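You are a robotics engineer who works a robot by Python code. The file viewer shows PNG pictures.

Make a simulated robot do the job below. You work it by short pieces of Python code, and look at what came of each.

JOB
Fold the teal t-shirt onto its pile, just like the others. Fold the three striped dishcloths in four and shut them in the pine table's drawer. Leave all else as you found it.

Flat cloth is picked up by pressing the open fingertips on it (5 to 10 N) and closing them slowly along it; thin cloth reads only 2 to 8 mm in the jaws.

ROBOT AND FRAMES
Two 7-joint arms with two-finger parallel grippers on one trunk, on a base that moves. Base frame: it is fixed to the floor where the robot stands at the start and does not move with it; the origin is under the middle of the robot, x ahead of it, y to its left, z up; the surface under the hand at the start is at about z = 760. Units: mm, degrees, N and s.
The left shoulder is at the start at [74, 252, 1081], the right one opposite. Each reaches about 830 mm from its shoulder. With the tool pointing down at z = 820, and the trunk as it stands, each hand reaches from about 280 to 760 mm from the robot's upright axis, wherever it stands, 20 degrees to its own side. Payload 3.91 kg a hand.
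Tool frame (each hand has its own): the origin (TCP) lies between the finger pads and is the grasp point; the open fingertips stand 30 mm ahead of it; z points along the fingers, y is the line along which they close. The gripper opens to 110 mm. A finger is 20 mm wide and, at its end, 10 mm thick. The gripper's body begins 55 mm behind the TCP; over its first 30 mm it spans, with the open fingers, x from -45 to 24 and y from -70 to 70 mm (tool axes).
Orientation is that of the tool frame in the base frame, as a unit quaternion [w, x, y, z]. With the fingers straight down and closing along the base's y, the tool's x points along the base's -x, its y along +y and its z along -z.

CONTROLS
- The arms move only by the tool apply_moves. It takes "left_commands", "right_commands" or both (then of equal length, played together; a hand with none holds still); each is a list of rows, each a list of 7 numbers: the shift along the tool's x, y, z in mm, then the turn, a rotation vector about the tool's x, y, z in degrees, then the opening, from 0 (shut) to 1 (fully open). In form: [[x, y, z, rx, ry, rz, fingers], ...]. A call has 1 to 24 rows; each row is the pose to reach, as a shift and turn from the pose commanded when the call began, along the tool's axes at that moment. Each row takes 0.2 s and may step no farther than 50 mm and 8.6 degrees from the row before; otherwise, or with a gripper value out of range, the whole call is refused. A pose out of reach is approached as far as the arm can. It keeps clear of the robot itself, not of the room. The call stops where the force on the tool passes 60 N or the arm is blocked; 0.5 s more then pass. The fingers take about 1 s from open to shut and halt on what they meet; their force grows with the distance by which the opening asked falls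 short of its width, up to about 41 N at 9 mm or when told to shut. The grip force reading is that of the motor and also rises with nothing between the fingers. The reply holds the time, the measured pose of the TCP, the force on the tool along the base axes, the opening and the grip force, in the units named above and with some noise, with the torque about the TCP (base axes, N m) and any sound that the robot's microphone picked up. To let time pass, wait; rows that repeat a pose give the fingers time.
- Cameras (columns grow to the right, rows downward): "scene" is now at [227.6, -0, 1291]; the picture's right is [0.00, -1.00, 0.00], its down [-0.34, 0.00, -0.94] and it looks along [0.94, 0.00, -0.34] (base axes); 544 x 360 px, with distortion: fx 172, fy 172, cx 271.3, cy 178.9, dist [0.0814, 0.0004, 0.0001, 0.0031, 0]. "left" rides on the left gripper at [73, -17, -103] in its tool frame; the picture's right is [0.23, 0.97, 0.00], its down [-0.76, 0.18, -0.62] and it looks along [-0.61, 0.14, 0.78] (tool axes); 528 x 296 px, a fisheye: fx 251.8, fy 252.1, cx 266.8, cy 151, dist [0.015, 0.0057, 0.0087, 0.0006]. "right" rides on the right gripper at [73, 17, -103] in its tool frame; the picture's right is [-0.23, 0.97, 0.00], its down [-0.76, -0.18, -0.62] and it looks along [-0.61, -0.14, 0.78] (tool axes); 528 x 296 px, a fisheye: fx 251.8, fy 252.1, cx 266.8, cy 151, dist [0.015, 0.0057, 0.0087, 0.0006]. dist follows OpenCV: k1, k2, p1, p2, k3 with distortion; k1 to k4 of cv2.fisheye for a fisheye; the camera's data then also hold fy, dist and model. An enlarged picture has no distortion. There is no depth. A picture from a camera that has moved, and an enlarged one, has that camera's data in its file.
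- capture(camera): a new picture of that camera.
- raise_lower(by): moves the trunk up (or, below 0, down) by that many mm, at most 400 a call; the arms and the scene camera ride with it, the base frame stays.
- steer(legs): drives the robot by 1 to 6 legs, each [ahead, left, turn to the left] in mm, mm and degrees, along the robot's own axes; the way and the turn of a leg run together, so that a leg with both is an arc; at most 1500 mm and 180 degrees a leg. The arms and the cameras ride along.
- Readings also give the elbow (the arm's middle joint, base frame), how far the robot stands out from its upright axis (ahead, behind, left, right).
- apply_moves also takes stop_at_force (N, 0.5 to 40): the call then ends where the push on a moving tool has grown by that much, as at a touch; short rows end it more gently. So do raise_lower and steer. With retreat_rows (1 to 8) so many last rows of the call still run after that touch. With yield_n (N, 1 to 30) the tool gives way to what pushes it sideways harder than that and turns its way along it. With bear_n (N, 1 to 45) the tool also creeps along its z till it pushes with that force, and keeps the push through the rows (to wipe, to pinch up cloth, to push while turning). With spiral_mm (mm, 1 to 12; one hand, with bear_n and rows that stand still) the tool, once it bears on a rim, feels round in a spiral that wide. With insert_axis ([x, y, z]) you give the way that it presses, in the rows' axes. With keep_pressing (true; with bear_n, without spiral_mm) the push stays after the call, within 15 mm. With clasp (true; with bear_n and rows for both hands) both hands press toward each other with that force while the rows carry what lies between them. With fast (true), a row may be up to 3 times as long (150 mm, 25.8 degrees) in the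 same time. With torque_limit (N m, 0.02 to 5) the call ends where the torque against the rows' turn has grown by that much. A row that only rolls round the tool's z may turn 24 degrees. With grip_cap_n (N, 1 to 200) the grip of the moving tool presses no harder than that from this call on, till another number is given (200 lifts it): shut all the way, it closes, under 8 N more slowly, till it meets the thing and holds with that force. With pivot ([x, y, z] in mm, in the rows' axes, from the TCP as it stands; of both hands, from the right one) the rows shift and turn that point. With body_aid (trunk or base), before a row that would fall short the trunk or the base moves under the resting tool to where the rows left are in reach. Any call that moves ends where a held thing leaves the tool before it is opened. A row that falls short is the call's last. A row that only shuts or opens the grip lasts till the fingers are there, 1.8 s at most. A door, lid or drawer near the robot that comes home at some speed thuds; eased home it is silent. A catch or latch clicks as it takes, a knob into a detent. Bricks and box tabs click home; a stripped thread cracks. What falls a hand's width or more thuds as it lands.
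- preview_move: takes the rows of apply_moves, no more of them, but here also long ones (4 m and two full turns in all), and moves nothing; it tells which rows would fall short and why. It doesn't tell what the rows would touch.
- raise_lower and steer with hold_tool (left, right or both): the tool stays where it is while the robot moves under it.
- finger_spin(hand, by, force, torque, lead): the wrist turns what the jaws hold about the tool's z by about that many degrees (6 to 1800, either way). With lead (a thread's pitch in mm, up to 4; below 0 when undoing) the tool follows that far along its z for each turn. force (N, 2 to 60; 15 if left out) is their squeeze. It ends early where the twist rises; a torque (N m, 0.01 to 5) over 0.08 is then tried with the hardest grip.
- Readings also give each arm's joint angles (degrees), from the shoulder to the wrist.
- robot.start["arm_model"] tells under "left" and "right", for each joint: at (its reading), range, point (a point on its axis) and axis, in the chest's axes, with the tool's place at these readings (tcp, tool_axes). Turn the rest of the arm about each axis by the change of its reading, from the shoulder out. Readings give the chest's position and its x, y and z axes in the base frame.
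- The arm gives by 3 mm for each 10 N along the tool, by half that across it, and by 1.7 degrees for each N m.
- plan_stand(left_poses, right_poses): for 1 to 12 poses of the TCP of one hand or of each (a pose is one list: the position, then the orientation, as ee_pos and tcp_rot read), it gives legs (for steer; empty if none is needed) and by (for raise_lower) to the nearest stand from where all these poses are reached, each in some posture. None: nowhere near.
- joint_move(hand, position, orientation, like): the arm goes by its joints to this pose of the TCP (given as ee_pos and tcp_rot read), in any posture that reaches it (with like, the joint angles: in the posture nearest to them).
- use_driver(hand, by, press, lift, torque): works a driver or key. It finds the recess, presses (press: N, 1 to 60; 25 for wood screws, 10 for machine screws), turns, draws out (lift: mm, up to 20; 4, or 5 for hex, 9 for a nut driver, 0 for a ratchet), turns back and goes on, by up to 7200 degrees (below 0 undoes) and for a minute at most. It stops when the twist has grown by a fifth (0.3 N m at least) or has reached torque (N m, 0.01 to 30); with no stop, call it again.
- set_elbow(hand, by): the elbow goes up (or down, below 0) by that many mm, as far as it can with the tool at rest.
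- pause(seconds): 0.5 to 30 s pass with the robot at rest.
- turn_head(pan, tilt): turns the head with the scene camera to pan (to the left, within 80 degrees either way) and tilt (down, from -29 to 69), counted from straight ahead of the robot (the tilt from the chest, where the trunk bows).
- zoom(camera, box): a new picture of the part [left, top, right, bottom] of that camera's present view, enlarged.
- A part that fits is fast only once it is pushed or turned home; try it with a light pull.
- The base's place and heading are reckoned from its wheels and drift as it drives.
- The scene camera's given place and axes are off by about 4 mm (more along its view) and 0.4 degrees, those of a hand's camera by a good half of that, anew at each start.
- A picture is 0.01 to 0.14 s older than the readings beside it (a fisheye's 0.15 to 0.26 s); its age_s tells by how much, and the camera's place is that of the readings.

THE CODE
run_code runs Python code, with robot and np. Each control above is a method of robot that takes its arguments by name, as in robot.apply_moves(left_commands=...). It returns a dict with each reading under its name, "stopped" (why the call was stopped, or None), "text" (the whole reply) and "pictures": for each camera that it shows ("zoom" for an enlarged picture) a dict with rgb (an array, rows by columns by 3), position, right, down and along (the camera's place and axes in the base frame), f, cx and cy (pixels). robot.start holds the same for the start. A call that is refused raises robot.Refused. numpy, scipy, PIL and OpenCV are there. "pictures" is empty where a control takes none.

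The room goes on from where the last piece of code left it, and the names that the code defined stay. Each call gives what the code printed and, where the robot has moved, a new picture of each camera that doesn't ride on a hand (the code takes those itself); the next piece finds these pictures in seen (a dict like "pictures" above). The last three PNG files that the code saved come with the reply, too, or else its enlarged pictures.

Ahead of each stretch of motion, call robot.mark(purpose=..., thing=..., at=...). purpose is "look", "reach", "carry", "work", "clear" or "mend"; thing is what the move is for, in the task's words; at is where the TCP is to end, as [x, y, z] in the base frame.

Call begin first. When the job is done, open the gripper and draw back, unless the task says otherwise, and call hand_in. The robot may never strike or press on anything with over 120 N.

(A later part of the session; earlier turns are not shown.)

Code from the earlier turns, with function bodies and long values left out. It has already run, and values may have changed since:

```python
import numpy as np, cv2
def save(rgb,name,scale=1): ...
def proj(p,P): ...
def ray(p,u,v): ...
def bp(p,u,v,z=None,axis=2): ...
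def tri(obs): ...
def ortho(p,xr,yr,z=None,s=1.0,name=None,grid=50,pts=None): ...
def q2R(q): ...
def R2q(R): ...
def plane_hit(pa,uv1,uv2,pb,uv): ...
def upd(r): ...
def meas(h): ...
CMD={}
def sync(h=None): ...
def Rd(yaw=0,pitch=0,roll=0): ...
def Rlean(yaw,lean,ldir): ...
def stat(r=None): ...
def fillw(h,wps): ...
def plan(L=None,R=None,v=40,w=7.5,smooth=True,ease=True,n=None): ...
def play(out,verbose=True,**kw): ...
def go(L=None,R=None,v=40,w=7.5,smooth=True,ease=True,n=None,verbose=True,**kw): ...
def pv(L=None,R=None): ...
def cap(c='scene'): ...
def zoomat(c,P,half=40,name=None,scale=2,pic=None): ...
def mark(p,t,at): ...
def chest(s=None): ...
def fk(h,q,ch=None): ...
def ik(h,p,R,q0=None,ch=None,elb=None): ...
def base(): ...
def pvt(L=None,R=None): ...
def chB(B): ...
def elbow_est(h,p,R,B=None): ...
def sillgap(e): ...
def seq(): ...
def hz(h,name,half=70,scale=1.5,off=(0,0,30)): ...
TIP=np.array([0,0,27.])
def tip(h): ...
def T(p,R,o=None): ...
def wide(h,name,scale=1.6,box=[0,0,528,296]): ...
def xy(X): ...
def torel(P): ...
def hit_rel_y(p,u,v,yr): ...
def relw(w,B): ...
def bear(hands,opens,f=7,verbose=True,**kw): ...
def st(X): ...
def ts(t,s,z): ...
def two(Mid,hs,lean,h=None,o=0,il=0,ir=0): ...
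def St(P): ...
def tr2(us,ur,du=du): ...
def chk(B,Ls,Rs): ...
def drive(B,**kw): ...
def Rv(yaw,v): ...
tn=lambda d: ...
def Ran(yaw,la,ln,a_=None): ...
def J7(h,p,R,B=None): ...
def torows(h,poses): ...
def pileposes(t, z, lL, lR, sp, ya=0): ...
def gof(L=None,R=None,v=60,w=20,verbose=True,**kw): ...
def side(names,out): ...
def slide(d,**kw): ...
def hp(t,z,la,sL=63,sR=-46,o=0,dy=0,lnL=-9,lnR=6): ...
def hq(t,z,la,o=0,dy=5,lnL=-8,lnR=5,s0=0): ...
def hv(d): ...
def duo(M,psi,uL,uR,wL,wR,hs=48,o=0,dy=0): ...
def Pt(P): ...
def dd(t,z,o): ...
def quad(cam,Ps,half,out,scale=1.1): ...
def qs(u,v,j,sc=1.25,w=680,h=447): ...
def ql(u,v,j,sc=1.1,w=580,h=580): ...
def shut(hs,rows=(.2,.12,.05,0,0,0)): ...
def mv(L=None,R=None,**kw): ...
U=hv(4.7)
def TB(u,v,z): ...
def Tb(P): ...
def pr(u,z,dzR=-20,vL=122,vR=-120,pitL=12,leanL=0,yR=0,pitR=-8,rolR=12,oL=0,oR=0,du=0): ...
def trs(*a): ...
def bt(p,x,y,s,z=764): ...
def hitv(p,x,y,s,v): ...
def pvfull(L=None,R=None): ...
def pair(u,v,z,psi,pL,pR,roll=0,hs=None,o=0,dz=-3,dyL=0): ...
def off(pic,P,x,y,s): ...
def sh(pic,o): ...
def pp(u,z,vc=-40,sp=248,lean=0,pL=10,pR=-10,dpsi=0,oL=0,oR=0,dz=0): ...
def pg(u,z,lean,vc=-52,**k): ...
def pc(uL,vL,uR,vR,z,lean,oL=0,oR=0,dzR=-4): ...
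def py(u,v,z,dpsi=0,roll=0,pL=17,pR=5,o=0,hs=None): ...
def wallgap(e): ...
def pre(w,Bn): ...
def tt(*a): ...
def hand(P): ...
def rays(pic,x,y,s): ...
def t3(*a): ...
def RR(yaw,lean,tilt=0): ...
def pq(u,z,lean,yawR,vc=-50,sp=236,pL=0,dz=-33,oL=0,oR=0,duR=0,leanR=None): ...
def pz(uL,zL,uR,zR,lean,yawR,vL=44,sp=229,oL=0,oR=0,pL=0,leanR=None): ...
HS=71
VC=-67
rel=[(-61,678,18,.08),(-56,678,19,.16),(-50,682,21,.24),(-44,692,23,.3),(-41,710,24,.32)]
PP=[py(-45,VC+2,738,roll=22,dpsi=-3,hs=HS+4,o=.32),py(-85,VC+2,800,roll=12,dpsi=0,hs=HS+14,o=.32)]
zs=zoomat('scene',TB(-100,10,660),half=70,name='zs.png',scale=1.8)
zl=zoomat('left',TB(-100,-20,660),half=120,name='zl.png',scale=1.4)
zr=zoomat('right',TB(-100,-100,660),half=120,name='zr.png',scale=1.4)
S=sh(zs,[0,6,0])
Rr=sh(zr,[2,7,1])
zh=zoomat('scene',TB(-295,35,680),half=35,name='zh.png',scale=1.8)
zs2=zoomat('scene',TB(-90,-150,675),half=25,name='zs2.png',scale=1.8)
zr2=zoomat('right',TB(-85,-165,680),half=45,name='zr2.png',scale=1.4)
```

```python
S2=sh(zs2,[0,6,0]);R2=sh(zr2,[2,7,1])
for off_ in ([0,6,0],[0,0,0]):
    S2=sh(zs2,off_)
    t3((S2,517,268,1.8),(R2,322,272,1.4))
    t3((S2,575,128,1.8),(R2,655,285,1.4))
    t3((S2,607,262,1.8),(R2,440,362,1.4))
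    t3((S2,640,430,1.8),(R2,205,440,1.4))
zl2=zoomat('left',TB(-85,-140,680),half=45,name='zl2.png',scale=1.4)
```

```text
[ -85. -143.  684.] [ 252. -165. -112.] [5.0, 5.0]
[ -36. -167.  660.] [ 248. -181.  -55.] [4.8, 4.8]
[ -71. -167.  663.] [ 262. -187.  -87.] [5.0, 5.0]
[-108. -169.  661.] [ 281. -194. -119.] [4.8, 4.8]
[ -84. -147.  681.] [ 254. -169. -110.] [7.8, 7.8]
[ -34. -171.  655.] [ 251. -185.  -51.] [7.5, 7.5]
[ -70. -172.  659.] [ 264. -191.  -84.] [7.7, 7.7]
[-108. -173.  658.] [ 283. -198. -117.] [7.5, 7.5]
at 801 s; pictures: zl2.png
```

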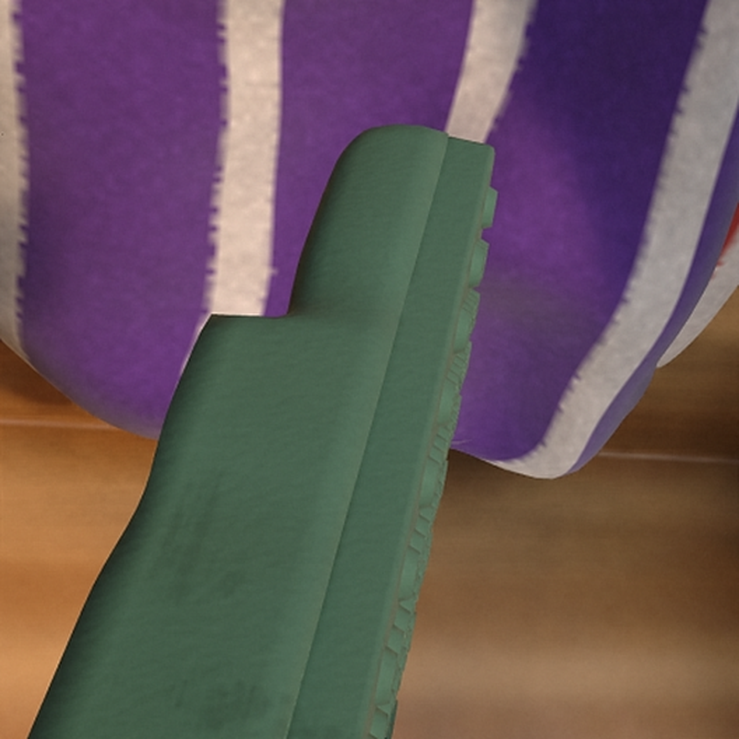

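```python
Sh=sh(zh,[0,6,0])
print('front top edge',bt(Sh,520,103,1.8,735),'bar',bt(Sh,520,362,1.8,677),bt(Sh,228,180,1.8,677),bt(Sh,830,180,1.8,677))
RP=Rd(-85.3,8,35)
Lw=[T(TB(-190,28,818),Rd(-85.3,13,22),.15),T(TB(-280,34,790),Rd(-85.3,9,32),0),T(TB(-296,34,745),RP,0),T(TB(-284,34,714),RP,0)]
Rw=[T(TB(-150,-190,850),Rd(-80,4,8),.5),T(TB(-200,-220,890),Rd(-72,2,4),.7),T(TB(-225,-235,910),Rd(-66,0,0),.8),T(TB(-230,-240,915),Rd(-65,0,0),.8)]
Pw=[T(TB(u,34,714),RP,0) for u in (-200,-100,-30,0)]
print(pvt(L=Lw+Pw,R=Rw))
Bn=(-154.8,-60.9,5.3)
for w in Lw+Pw:
    e,d=elbow_est('L',w[0],w[1],Bn);print(np.round(Tb(w[0]+w[1].apply(TIP))),np.round(e),round(d),'sg',round(sillgap(e)),'wg',round(wallgap(e)))
for w in Rw:
    e,d=elbow_est('R',w[0],w[1],Bn);print(np.round(e),round(d))
```

```text
front top edge [-263.   33.  735.] bar [-300.   34.  677.] [-261.  103.  677.] [-260.  -36.  677.]
every row is in reach
[-190.   28.  818.] [ 186.  355. 1046.] 360 sg 97 wg 92
[-280.   34.  790.] [ 200.  314. 1018.] 284 sg 106 wg 134
[-296.   34.  745.] [199. 293. 988.] 297 sg 114 wg 154
[-284.   34.  714.] [191. 299. 973.] 321 sg 105 wg 148
[-200.   34.  714.] [182. 326. 977.] 373 sg 78 wg 121
[-100.   34.  714.] [185. 323. 981.] 447 sg 82 wg 124
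[-30.  34. 714.] [193. 304. 982.] 504 sg 102 wg 144
[ -0.  34. 714.] [198. 290. 983.] 529 sg 115 wg 157
[ 223. -482. 1075.] 401
[ 193. -523. 1098.] 360
[ 177. -539. 1110.] 351
[ 172. -544. 1113.] 347
at 801 s; pictures: scene
```

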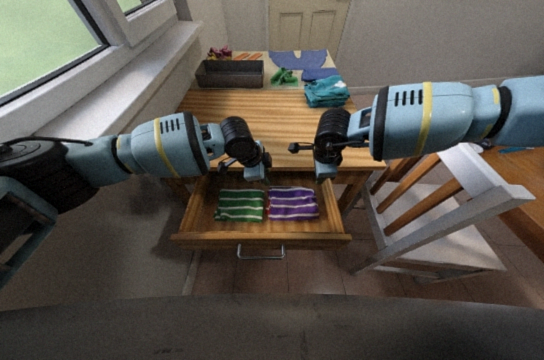

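```python
RP=Rd(-85.3,2,33)
Lw=[T(TB(-190,18,818),Rd(-85.3,10,20),.15),T(TB(-276,18,792),Rd(-85.3,4,29),0),T(TB(-292,18,748),RP,0),T(TB(-281,18,714),RP,0)]
Pw=[T(TB(u,18,714),RP,0) for u in (-200,-100,-30,0)]
t=pvt(L=Lw+Pw,R=Rw);print(t)
print([round(sillgap(elbow_est('L',w[0],w[1],Bn)[0])) for w in Lw+Pw])
assert 'every' in t
mark('reach',"pine table's drawer",TB(-281,18,714))
r=mv(L=Lw,R=Rw,v=22,w=5)
mark('work',"pine table's drawer, push it shut",TB(-8,18,714))
r=go(L=[T(TB(-262,18,714),RP,0)],v=6,w=5,ease=False)
print(np.round(Tb(tip('L'))),np.round(Tb(meas('L')[0]+meas('L')[1].apply(TIP))))
zl=hz('L','zl.png',half=130,scale=1.3,off=(0,0,30))
```

```text
every row is in reach
[110, 135, 147, 139, 113, 115, 135, 149]
L [195.2  -4.7 735.9] z [ 0.55  0.01 -0.84] y [0.83 0.09 0.54] F [-0.4, 0.1, 0.8] gap 0.0 31.1 elb [199.9, 271.1, 974.1] J [102, 12, -115, 126, 28, -94, 33]
R [ 282.  -258.2  941.9] z [ 0. -0. -1.] y [ 0.91  0.42 -0.  ] F [0.0, -0.4, 0.3] gap 87.9 0.1 elb [162.0, -539.8, 1171.1] J [146, 54, -111, 125, -78, 81, -42]
t 804.4 base [-154.8, -60.9, 5.3] out [480.0, 310.0, 370.0, 580.0] trunk [-351.0, 163.0] chest [-99.4, -54.8, 1097.5] head [0.0, 51.9]
L [208.8  -4.7 737.1] z [ 0.53  0.01 -0.85] y [0.84 0.09 0.53] F [-10.5, -0.1, 1.0] gap 0.0 30.9 elb [201.0, 276.0, 978.9] J [103, 13, -114, 124, 30, -91, 31]
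R [ 281.2 -258.1  942.2] z [ 0. -0. -1.] y [0.91 0.42 0.  ] F [-0.1, -0.6, 0.4] gap 87.9 0.2 elb [162.0, -539.8, 1171.1] J [146, 54, -111, 125, -78, 81, -42]
t 805.5 base [-154.9, -60.9, 5.3] out [480.0, 310.0, 370.0, 580.0] trunk [-351.0, 163.0] chest [-100.5, -54.8, 1097.6] head [0.0, 51.9]
[-262.   18.  714.] [-267.   18.  714.]
at 806 s; pictures: scene, zl.png
```

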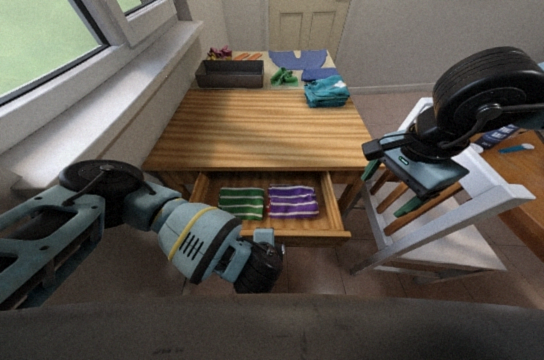

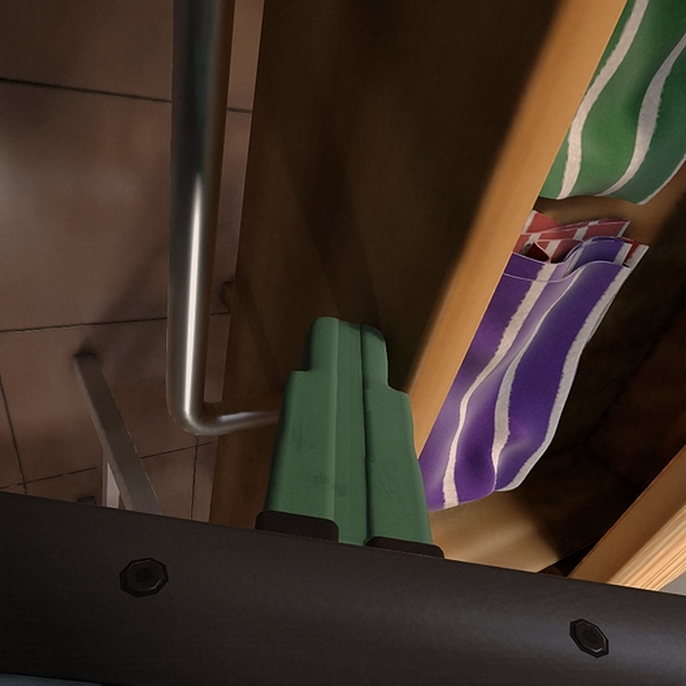

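```python
r=go(L=[T(TB(-34,18,714),RP,0)],v=15,w=5)
print(np.round(Tb(meas('L')[0]+meas('L')[1].apply(TIP))))
Rc=CMD['L'][1]
rows=[list(map(float,Rc.inv().apply(U*d)))+[0,0,0,0] for d in np.arange(3,46,3)]
r=upd(robot.apply_moves(left_commands=rows,stop_at_force=12));sync('L');stat(r);print(r['stopped']);print(r['text'][-400:])
print(np.round(Tb(meas('L')[0]+meas('L')[1].apply(TIP))))
zl=hz('L','zl.png',half=130,scale=1.3,off=(0,0,30))
zs=zoomat('scene',TB(0,20,700),half=75,name='zs.png',scale=1.8)
```

```text
L [436.9  15.2 738.4] z [ 0.54  0.02 -0.84] y [0.84 0.09 0.54] F [-10.4, 2.7, 3.3] gap 0.0 30.6 elb [214.0, 269.0, 1016.9] J [110, 12, -109, 84, 45, -62, 1]
R [ 281.1 -257.9  942.4] z [ 0. -0. -1.] y [0.91 0.42 0.  ] F [-0.1, -0.4, 0.2] gap 87.9 0.1 elb [163.0, -540.1, 1171.1] J [146, 54, -111, 125, -78, 81, -42]
t 809.4 base [-154.8, -60.9, 5.3] out [620.0, 310.0, 360.0, 580.0] trunk [-351.0, 163.0] chest [-100.5, -54.6, 1097.3] head [0.0, 51.9]
[-38.  19. 716.]
STOP stopped in row 12 (left hand): the force on the tool changed by as much as was asked; the commanded pose now lies on the row's line, as far along as the tool got ["left joints allow a turn about the tool's z of: [190.0, -230.0]", 'heard: thud', 'stops so far: 1', "stopped in row 12 (left hand): the force on the tool changed by as much as was asked; the commanded pose now lies on the row's line, as far along as the tool got"]
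L [463.4  17.4 738.8] z [ 0.54  0.03 -0.84] y [0.84 0.1  0.54] F [-7.4, 3.2, 5.4] gap 0.0 30.9 elb [215.1, 258.0, 1014.1] J [109, 10, -107, 77, 48, -60, -3]
R [ 281.1 -258.   942.4] z [ 0. -0. -1.] y [0.91 0.42 0.  ] F [0.3, -0.4, 0.6] gap 87.9 0.1 elb [163.0, -540.1, 1171.1] J [146, 54, -111, 125, -78, 81, -42]
t 812.3 base [-154.8, -60.9, 5.3] out [640.0, 310.0, 350.0, 580.0] trunk [-351.0, 163.0] chest [-100.5, -54.6, 1097.4] head [0.0, 51.9]
stopped in row 12 (left hand): the force on the tool changed by as much as was asked; the commanded pose now lies on the row's line, as far along as the tool got
.9, 5.3]
stands out: [640.0, 310.0, 350.0, 580.0]
chest position: [-100.5, -54.6, 1097.4]
chest axes: [[0.8571, 0.0788, -0.5092], [-0.0916, 0.9958, -0.0002], [0.507, 0.0468, 0.8607]]
head pan, tilt: [0.0, 51.9]
heard: thud
stops so far: 1
stopped in row 12 (left hand): the force on the tool changed by as much as was asked; the commanded pose now lies on the row's line, as far along as the tool got
[-12.  19. 716.]
at 812 s; pictures: scene, zl.png, zs.png
```

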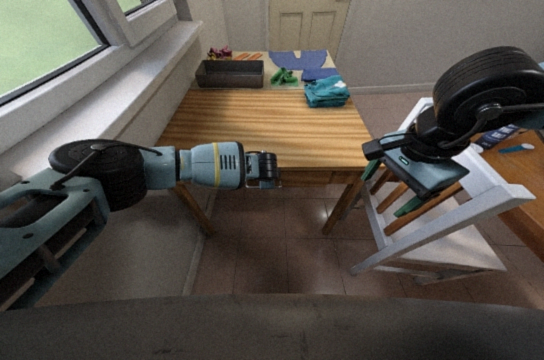

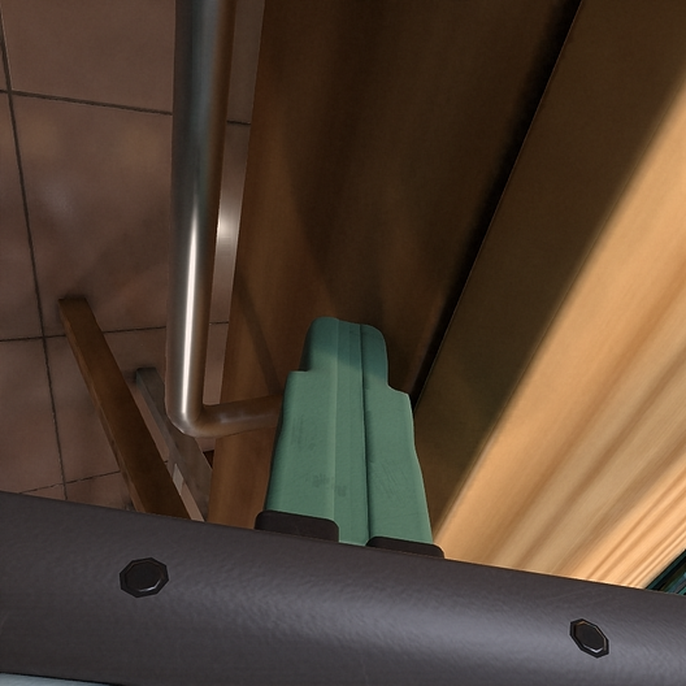

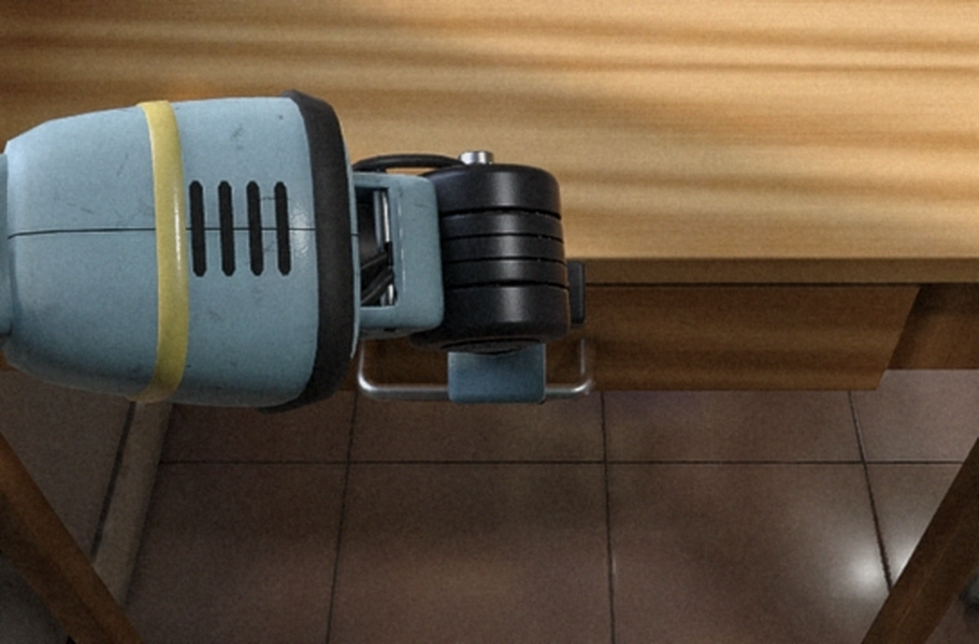

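```python
mark('clear',"pine table's drawer",TB(-215,45,905))
Lw=[T(TB(-45,20,724),RP,0),T(TB(-110,25,785),Rd(-82,4,24),.35),T(TB(-190,35,880),Rd(-70,6,10),.7),T(TB(-215,40,910),Rd(-62,6,4),.8)]
print([(round(sillgap(elbow_est('L',w[0],w[1],Bn)[0])),round(wallgap(elbow_est('L',w[0],w[1],Bn)[0]))) for w in Lw])
r=mv(L=Lw,v=22,w=5)
robot.pause(seconds=1.0)
zs=zoomat('scene',TB(0,20,640),half=85,name='zs.png',scale=1.8)
zl=zoomat('left',TB(0,20,690),half=130,name='zl.png',scale=1.4)
zt=zoomat('scene',TB(480,-150,800),half=70,name='zt.png',scale=1.8)
```

```text
[(127, 167), (118, 140), (148, 118), (161, 111)]
L [270.   26.1 933.3] z [ 0.12 -0.07 -0.99] y [0.88 0.47 0.08] F [-0.4, -0.1, 0.0] gap 88.8 0.1 elb [194.9, 341.8, 1110.0] J [124, 25, -88, 116, 88, -87, 23]
R [ 282.  -258.3  942.2] z [ 0. -0. -1.] y [ 0.91  0.42 -0.  ] F [0.0, -0.6, 0.2] gap 87.9 0.0 elb [161.9, -540.0, 1171.8] J [146, 54, -111, 125, -78, 81, -42]
t 815.8 base [-154.8, -60.9, 5.3] out [490.0, 310.0, 420.0, 580.0] trunk [-351.0, 163.0] chest [-99.6, -54.7, 1098.3] head [0.0, 51.9]
at 817 s; pictures: scene, zs.png, zl.png, zt.png
```

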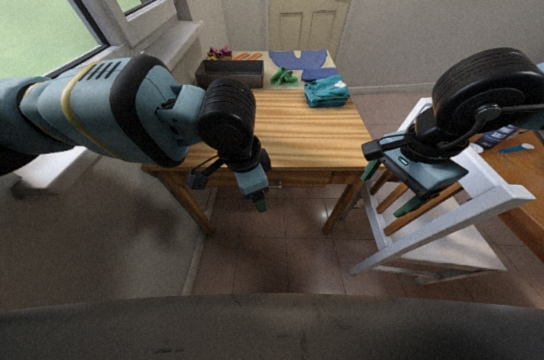

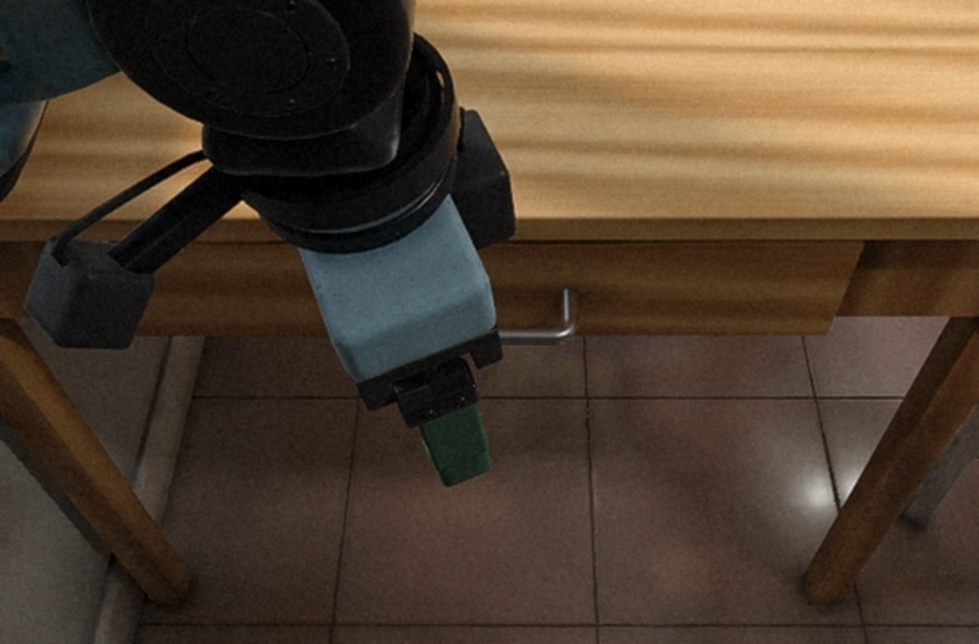

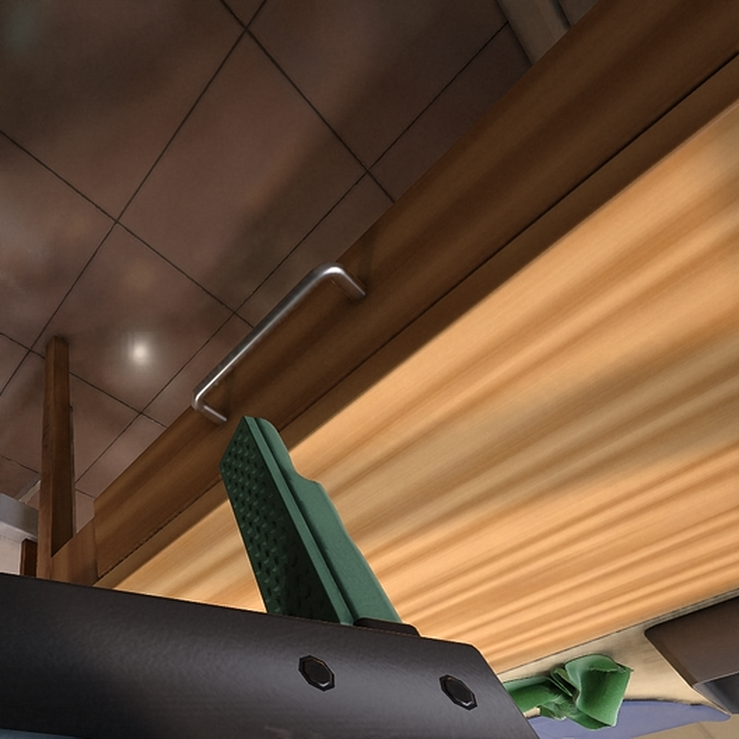

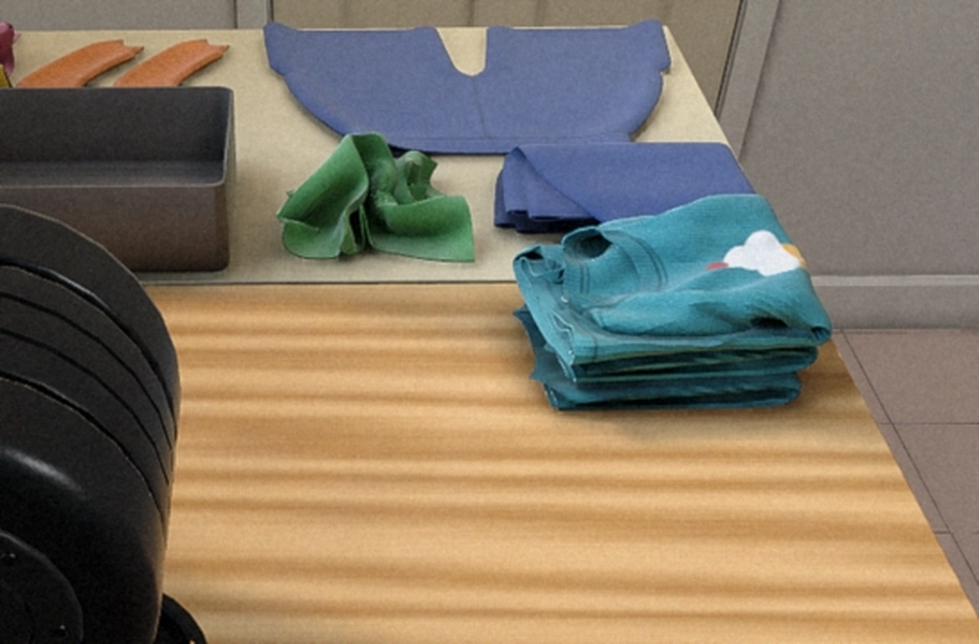

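```python
S=sh(zs,[0,6,0])
t3((S,567,291,1.8),(zl,225,421,1.4));t3((S,568,335,1.8),(zl,199,400,1.4))
print('bar',bt(S,530,337,1.8,677),bt(zl,262,332,1.4,677))
save(robot.start['pictures']['scene']['rgb'],'start.png',1.9)
z=robot.zoom(camera='scene',box=[150,20,544,280])['pictures']['zoom'];save(z['rgb'],'now.png',1.9)
z2=wide('R','zr.png',1.5)
```

```text
[  6. -32. 676.] [224. -41. -45.] [0.1, 0.1]
[-26. -33. 667.] [247. -47. -68.] [0.6, 0.6]
bar [-36.  -5. 677.] [-38.  47. 677.]
at 817 s; pictures: start.png, now.png, zr.png
```

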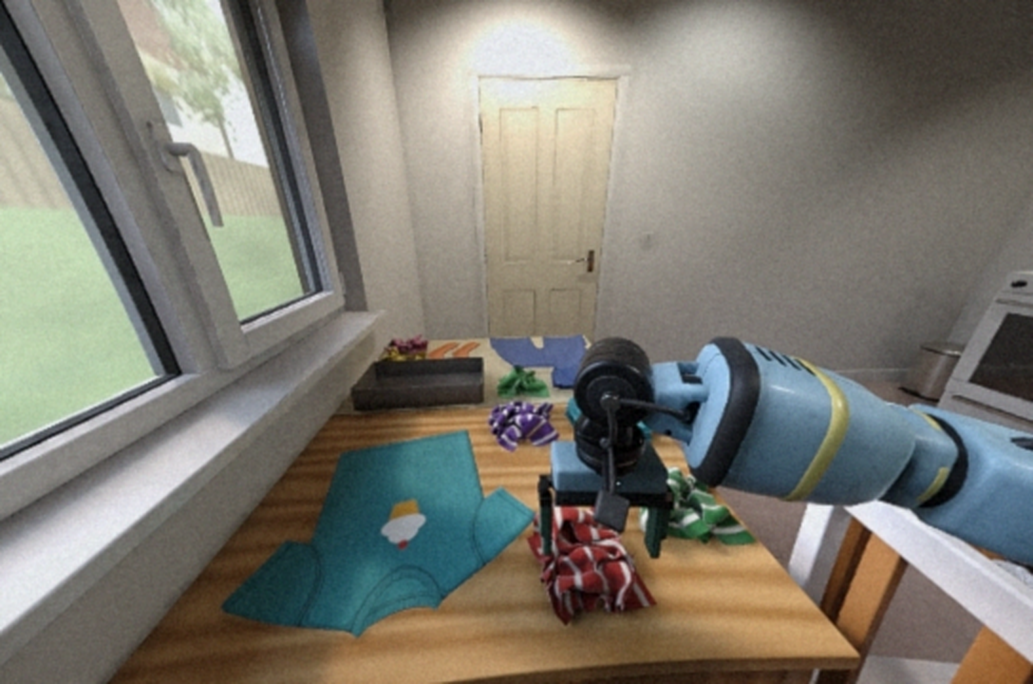

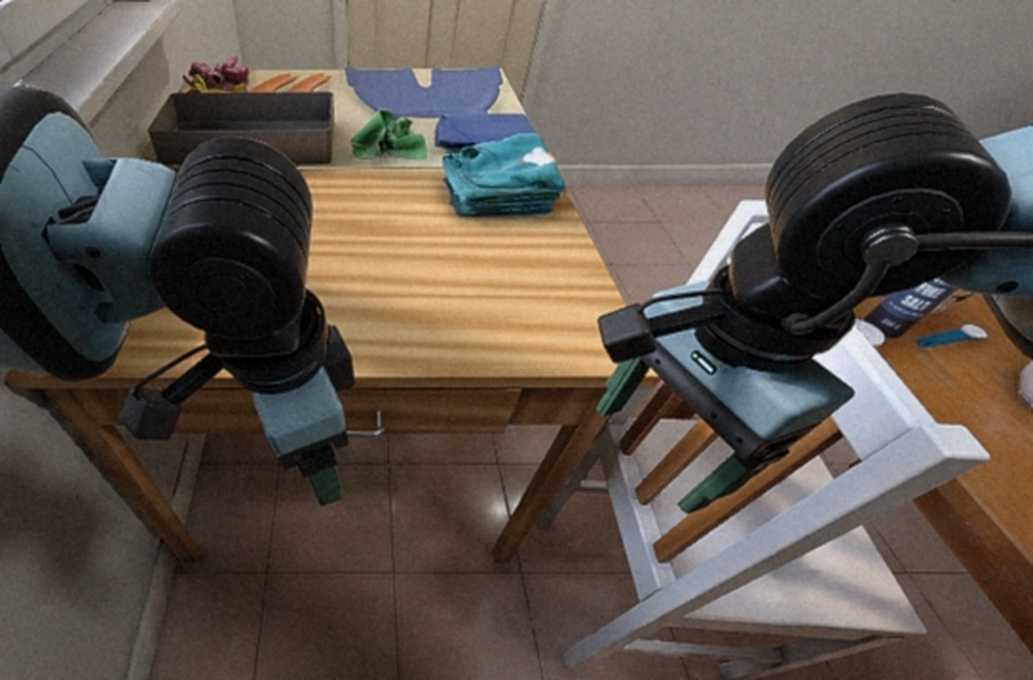

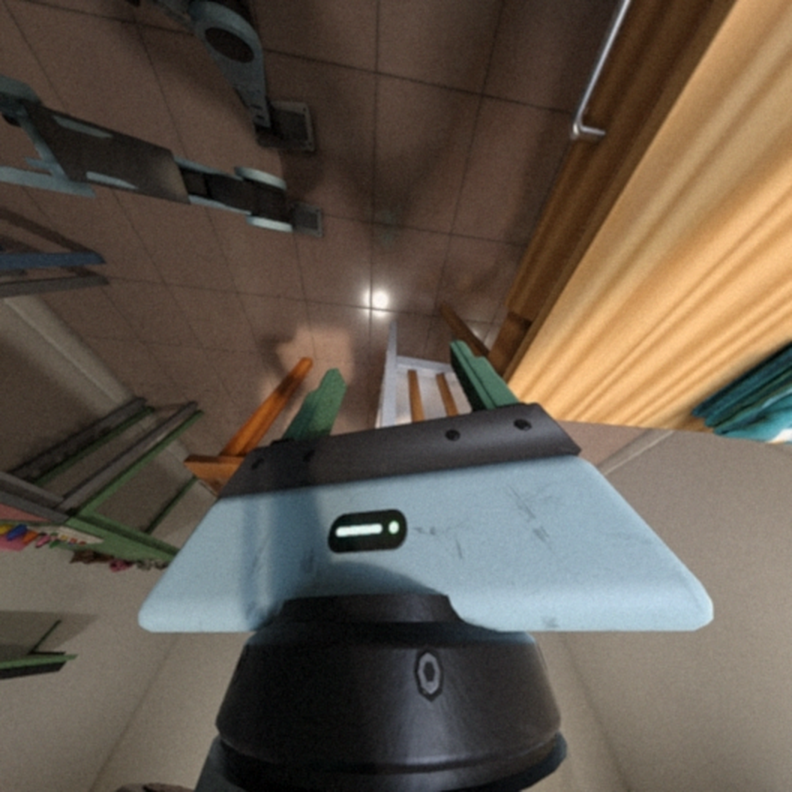

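Request:
hand_in()

```text
Handed in.
```

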